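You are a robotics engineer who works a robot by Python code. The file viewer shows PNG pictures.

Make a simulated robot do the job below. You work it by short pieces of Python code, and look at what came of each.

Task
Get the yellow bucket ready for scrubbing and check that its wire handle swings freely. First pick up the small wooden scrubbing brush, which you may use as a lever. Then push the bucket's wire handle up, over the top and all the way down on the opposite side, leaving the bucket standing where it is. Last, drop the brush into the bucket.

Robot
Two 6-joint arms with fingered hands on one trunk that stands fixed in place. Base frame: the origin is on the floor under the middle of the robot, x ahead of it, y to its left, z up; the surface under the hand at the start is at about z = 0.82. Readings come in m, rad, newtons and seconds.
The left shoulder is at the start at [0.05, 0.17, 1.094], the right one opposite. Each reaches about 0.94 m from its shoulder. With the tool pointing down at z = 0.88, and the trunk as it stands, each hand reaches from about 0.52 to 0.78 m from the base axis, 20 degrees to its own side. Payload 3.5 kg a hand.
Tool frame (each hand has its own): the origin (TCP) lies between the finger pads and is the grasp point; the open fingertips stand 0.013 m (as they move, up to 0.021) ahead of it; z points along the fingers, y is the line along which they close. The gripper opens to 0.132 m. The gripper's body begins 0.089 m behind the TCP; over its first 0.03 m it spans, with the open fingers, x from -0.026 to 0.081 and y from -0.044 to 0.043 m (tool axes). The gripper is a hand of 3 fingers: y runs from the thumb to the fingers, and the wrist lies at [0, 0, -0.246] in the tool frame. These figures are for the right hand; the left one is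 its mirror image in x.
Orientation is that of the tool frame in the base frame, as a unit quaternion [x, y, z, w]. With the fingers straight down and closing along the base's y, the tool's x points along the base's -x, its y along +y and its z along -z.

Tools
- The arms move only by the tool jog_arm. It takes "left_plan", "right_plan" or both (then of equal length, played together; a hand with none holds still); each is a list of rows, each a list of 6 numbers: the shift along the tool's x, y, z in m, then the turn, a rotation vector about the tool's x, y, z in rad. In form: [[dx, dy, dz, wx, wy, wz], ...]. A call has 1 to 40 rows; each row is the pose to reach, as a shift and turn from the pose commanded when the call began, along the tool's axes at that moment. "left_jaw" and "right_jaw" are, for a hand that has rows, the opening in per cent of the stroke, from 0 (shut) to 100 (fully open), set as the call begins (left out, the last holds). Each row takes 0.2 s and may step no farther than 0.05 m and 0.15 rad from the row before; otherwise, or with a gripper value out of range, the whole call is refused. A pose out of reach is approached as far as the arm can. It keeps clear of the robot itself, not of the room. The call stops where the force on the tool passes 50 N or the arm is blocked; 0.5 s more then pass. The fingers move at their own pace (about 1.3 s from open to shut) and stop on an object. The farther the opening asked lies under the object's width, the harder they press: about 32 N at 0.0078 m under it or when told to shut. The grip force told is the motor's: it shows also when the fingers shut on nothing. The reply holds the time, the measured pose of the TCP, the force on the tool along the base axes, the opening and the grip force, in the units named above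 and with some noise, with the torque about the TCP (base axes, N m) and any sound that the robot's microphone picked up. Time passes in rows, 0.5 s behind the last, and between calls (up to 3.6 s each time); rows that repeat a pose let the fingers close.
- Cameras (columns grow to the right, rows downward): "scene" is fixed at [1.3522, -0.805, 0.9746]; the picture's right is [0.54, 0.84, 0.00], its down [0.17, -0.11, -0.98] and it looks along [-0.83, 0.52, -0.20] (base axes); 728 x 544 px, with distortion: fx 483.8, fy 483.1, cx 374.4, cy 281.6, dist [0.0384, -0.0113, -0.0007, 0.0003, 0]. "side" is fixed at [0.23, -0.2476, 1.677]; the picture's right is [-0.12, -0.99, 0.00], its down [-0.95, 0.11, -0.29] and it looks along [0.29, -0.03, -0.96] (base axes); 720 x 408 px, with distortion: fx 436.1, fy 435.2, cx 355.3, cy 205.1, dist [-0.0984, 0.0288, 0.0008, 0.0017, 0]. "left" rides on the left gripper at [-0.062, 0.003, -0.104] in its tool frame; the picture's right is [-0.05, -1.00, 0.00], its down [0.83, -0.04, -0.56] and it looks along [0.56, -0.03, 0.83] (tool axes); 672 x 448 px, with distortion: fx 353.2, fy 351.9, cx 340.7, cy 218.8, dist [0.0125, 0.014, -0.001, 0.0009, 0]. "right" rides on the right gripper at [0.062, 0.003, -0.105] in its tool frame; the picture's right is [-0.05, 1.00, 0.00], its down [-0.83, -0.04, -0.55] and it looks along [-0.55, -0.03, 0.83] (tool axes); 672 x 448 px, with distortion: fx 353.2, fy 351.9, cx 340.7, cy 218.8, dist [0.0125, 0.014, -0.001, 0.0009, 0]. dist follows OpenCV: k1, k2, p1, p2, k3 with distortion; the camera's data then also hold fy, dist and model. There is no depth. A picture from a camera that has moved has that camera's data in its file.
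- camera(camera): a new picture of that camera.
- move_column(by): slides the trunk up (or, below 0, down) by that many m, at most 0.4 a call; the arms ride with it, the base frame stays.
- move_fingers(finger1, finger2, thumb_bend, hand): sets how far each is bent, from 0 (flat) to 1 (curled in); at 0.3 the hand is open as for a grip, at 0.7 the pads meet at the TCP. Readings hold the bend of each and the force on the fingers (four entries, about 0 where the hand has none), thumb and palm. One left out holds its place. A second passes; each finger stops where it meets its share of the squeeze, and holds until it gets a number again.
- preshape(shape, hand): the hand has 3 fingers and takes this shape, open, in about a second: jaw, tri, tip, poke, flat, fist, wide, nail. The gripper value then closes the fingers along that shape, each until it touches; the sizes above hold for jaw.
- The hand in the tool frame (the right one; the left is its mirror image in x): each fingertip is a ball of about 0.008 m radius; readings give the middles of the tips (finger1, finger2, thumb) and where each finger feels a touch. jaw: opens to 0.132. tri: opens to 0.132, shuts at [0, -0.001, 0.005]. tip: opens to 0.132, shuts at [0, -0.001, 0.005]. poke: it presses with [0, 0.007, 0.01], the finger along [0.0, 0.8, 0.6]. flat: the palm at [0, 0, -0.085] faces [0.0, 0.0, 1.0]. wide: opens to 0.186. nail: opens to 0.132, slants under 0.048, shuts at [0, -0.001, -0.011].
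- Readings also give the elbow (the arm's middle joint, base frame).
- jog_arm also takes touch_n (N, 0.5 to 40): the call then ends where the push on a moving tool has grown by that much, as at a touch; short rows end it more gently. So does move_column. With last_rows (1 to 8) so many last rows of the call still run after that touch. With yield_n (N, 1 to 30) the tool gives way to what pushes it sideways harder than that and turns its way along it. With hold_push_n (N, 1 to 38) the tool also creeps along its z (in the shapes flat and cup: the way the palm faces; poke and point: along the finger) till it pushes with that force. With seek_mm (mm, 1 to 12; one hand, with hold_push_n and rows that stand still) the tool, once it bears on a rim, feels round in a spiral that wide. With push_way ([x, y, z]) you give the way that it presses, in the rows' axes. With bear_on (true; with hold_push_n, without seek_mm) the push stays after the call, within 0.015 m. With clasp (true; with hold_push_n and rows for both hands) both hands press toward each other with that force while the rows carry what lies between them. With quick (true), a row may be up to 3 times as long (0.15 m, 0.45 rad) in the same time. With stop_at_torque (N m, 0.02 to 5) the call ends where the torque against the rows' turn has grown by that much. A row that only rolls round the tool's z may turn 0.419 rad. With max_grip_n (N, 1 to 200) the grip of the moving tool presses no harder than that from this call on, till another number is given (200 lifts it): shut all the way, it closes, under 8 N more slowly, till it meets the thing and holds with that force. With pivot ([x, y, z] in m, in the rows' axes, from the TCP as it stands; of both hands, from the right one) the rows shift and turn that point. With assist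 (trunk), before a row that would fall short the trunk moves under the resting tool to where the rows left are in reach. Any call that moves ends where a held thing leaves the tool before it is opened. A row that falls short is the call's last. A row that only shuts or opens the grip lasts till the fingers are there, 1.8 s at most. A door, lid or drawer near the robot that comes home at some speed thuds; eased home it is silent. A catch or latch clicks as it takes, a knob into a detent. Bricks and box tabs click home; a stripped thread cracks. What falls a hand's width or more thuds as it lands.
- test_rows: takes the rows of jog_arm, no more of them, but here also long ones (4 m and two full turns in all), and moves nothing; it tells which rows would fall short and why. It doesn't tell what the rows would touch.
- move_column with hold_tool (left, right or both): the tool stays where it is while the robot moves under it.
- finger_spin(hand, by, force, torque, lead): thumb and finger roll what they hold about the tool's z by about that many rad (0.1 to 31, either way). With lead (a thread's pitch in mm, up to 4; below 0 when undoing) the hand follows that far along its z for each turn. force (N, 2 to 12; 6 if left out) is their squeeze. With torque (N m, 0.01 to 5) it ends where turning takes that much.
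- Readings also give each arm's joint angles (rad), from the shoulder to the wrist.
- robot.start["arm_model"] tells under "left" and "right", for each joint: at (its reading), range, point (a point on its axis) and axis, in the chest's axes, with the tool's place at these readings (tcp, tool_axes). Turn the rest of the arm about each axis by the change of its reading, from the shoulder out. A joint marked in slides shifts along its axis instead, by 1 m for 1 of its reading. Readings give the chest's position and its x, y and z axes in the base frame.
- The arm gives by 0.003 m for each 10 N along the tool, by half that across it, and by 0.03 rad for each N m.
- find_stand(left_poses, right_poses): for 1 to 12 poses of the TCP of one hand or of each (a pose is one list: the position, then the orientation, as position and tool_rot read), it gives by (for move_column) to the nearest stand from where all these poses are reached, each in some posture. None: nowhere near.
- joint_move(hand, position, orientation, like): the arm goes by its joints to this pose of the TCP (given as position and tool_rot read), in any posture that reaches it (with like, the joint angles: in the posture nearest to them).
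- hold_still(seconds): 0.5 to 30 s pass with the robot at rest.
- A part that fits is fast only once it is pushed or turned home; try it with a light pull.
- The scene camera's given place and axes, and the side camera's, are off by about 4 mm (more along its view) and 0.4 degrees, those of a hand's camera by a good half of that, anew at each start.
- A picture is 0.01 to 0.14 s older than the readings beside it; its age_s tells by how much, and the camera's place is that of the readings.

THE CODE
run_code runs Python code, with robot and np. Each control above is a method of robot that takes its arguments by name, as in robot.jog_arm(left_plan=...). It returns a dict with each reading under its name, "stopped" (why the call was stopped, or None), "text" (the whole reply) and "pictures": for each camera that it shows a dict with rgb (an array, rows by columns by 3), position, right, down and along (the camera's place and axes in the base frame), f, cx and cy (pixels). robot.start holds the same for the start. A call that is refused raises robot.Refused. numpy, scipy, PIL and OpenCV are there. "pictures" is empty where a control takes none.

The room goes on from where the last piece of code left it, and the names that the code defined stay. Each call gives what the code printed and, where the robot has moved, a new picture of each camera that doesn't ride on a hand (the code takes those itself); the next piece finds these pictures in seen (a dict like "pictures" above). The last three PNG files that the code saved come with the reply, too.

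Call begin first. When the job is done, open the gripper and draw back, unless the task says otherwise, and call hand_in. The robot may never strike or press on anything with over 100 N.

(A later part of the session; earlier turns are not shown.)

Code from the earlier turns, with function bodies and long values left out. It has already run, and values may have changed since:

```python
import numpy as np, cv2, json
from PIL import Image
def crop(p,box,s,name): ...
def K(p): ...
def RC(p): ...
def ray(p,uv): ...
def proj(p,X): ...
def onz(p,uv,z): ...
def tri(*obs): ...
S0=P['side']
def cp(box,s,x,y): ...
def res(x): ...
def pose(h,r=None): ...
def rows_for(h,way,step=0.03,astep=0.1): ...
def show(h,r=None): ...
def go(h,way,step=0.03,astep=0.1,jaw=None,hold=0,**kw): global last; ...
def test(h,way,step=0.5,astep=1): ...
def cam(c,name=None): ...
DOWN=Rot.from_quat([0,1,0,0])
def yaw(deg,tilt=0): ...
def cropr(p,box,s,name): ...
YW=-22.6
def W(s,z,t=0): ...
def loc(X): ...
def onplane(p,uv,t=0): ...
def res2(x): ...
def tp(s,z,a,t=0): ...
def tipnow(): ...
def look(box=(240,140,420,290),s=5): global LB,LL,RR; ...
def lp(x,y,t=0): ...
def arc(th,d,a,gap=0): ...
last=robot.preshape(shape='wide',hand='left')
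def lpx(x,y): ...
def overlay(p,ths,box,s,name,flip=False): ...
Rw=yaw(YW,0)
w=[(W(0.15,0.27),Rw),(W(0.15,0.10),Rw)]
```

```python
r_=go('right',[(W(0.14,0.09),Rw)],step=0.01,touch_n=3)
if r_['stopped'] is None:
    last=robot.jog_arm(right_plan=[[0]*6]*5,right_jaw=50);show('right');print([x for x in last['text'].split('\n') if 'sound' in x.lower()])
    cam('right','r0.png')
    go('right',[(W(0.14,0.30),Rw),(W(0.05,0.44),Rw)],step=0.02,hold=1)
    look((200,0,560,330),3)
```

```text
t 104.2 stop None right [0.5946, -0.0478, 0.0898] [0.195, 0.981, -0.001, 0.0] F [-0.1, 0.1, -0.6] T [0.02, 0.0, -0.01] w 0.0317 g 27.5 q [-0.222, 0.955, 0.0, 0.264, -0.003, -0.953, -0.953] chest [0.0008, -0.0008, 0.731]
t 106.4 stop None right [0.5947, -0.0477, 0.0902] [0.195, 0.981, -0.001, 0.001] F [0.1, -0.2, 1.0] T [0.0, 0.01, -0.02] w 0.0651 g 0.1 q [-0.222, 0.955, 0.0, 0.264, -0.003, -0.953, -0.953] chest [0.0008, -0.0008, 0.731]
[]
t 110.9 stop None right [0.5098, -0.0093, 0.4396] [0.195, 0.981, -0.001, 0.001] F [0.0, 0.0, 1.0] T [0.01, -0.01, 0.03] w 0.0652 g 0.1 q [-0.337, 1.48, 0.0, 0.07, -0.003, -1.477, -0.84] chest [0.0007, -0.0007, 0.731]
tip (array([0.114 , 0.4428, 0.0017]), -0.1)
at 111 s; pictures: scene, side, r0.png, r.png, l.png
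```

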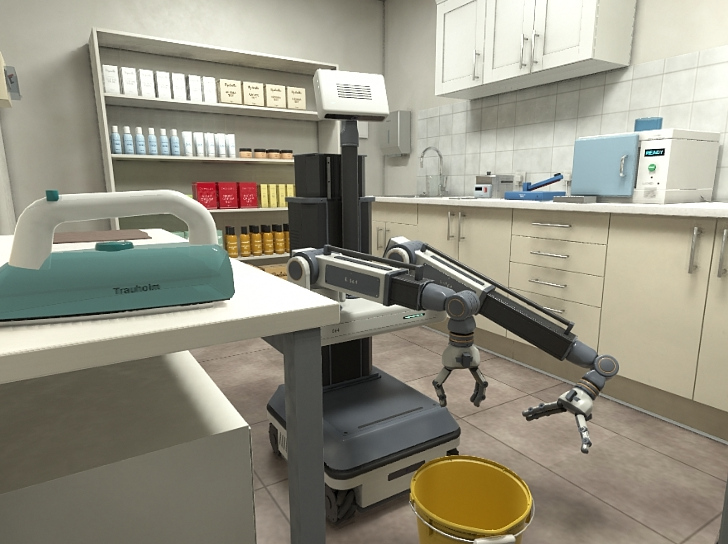

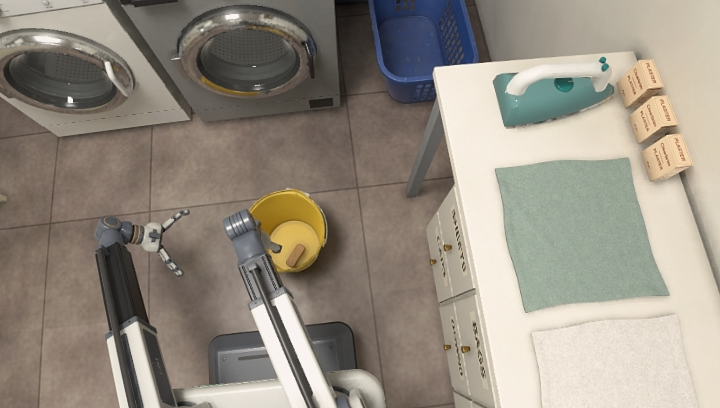

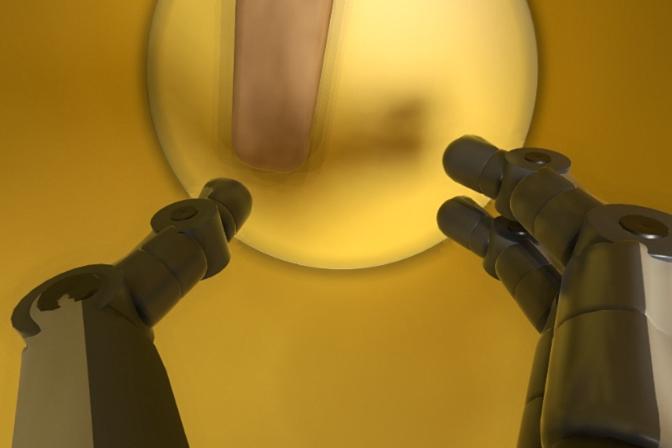

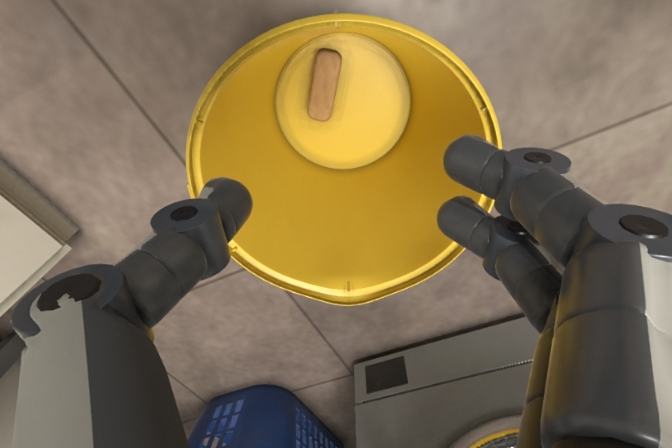

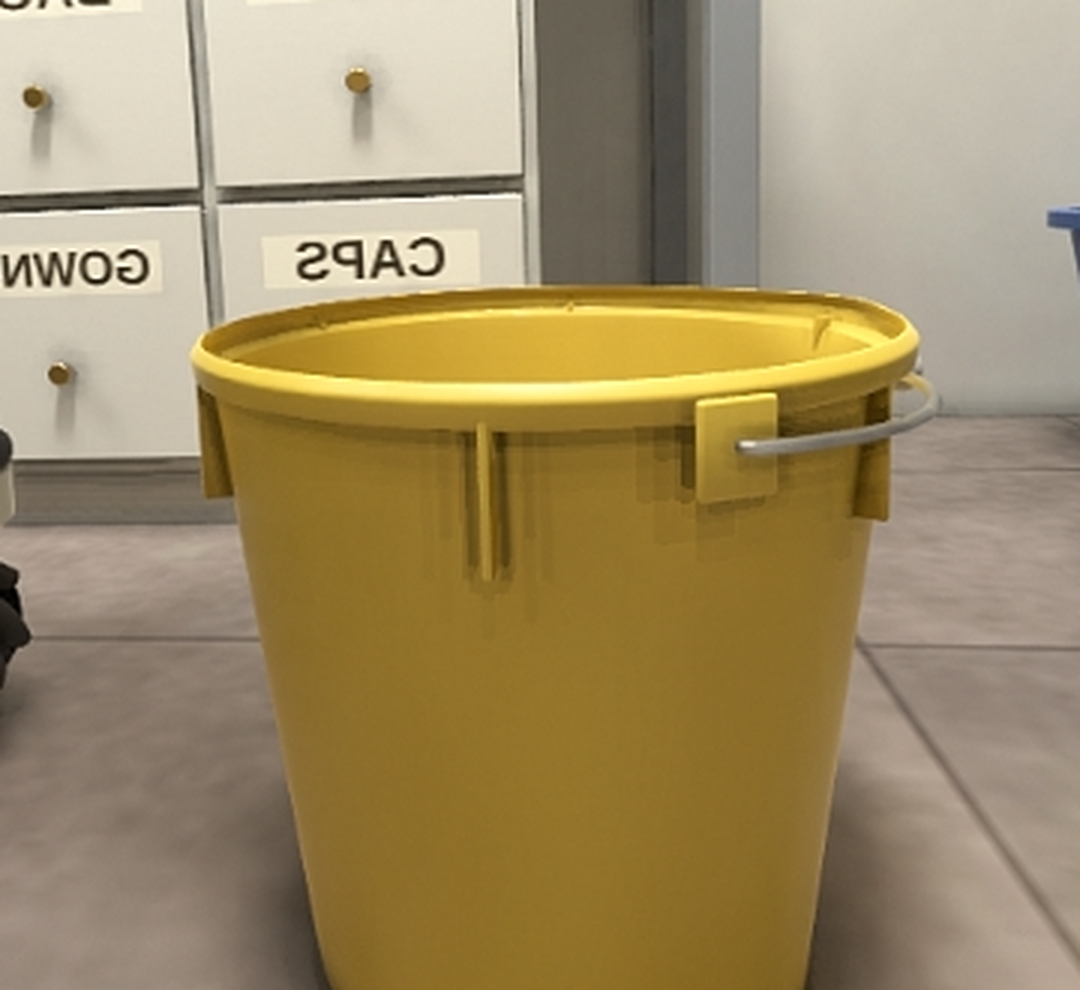

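```python
go('right',[((0.47,-0.22,0.60),DOWN)],jaw=100)
go('left',[((0.56,0.34,0.50),yaw(67,15))])
last=robot.hold_still(seconds=1)
S1=cam('side');C1=cam('scene')
a=np.hstack([S0['rgb'][170:300,220:350],S1['rgb'][170:300,220:350]])
Image.fromarray(a).resize((1300,650),Image.LANCZOS).save('a.png')
d=np.abs(S0['rgb'].astype(int)-S1['rgb']).max(2)
Image.fromarray(np.clip(d*3,0,255).astype(np.uint8)).save('b.png')
```

```text
t 113.2 stop None right [0.4709, -0.2171, 0.6019] [0.0, 1.0, -0.001, -0.004] F [0.0, 0.0, 1.1] T [-0.01, 0.0, -0.02] w 0.1317 g 0.2 q [0.113, 1.84, 0.0, 0.021, -0.002, -1.845, -1.682] chest [0.0007, -0.0009, 0.7309]
t 115.2 stop None left [0.5599, 0.3387, 0.5016] [-0.547, 0.827, -0.071, -0.107] F [0.2, 0.5, -0.5] T [-0.03, -0.02, -0.02] w 0.1857 g 0.0 q [0.403, 1.587, 0.0, 0.161, 0.183, -1.772, 2.356] chest [0.0006, -0.001, 0.7309]
at 116 s; pictures: scene, side, a.png, b.png
```

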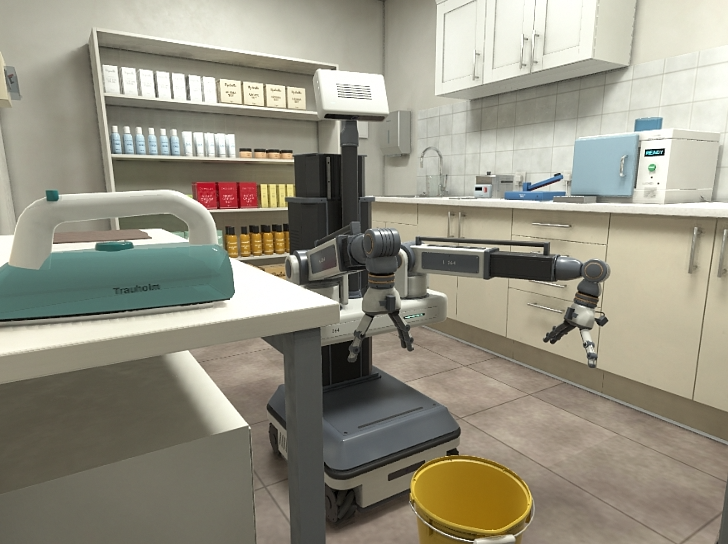

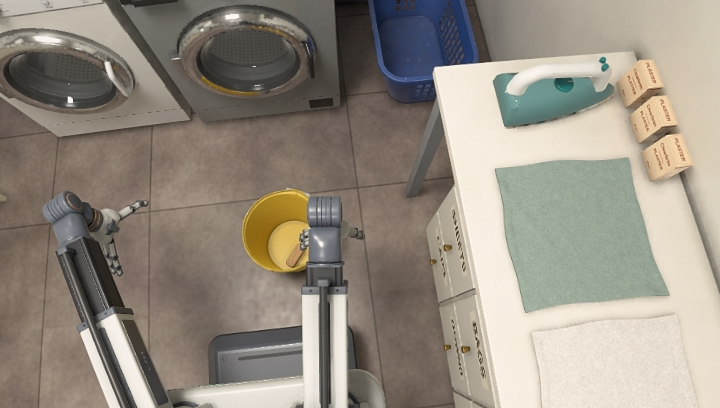

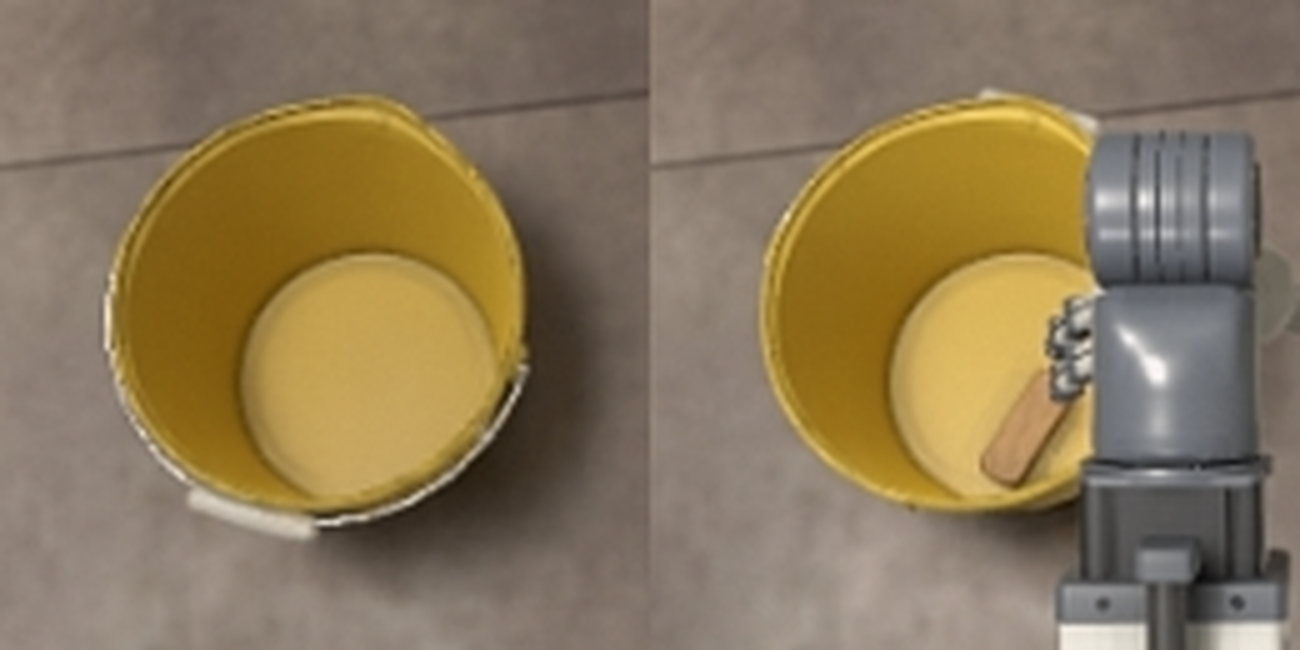

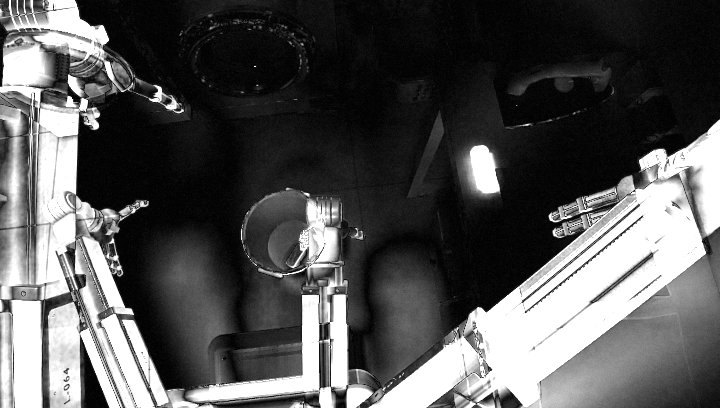

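Request:
hand_in()

```text
Handed in.
```

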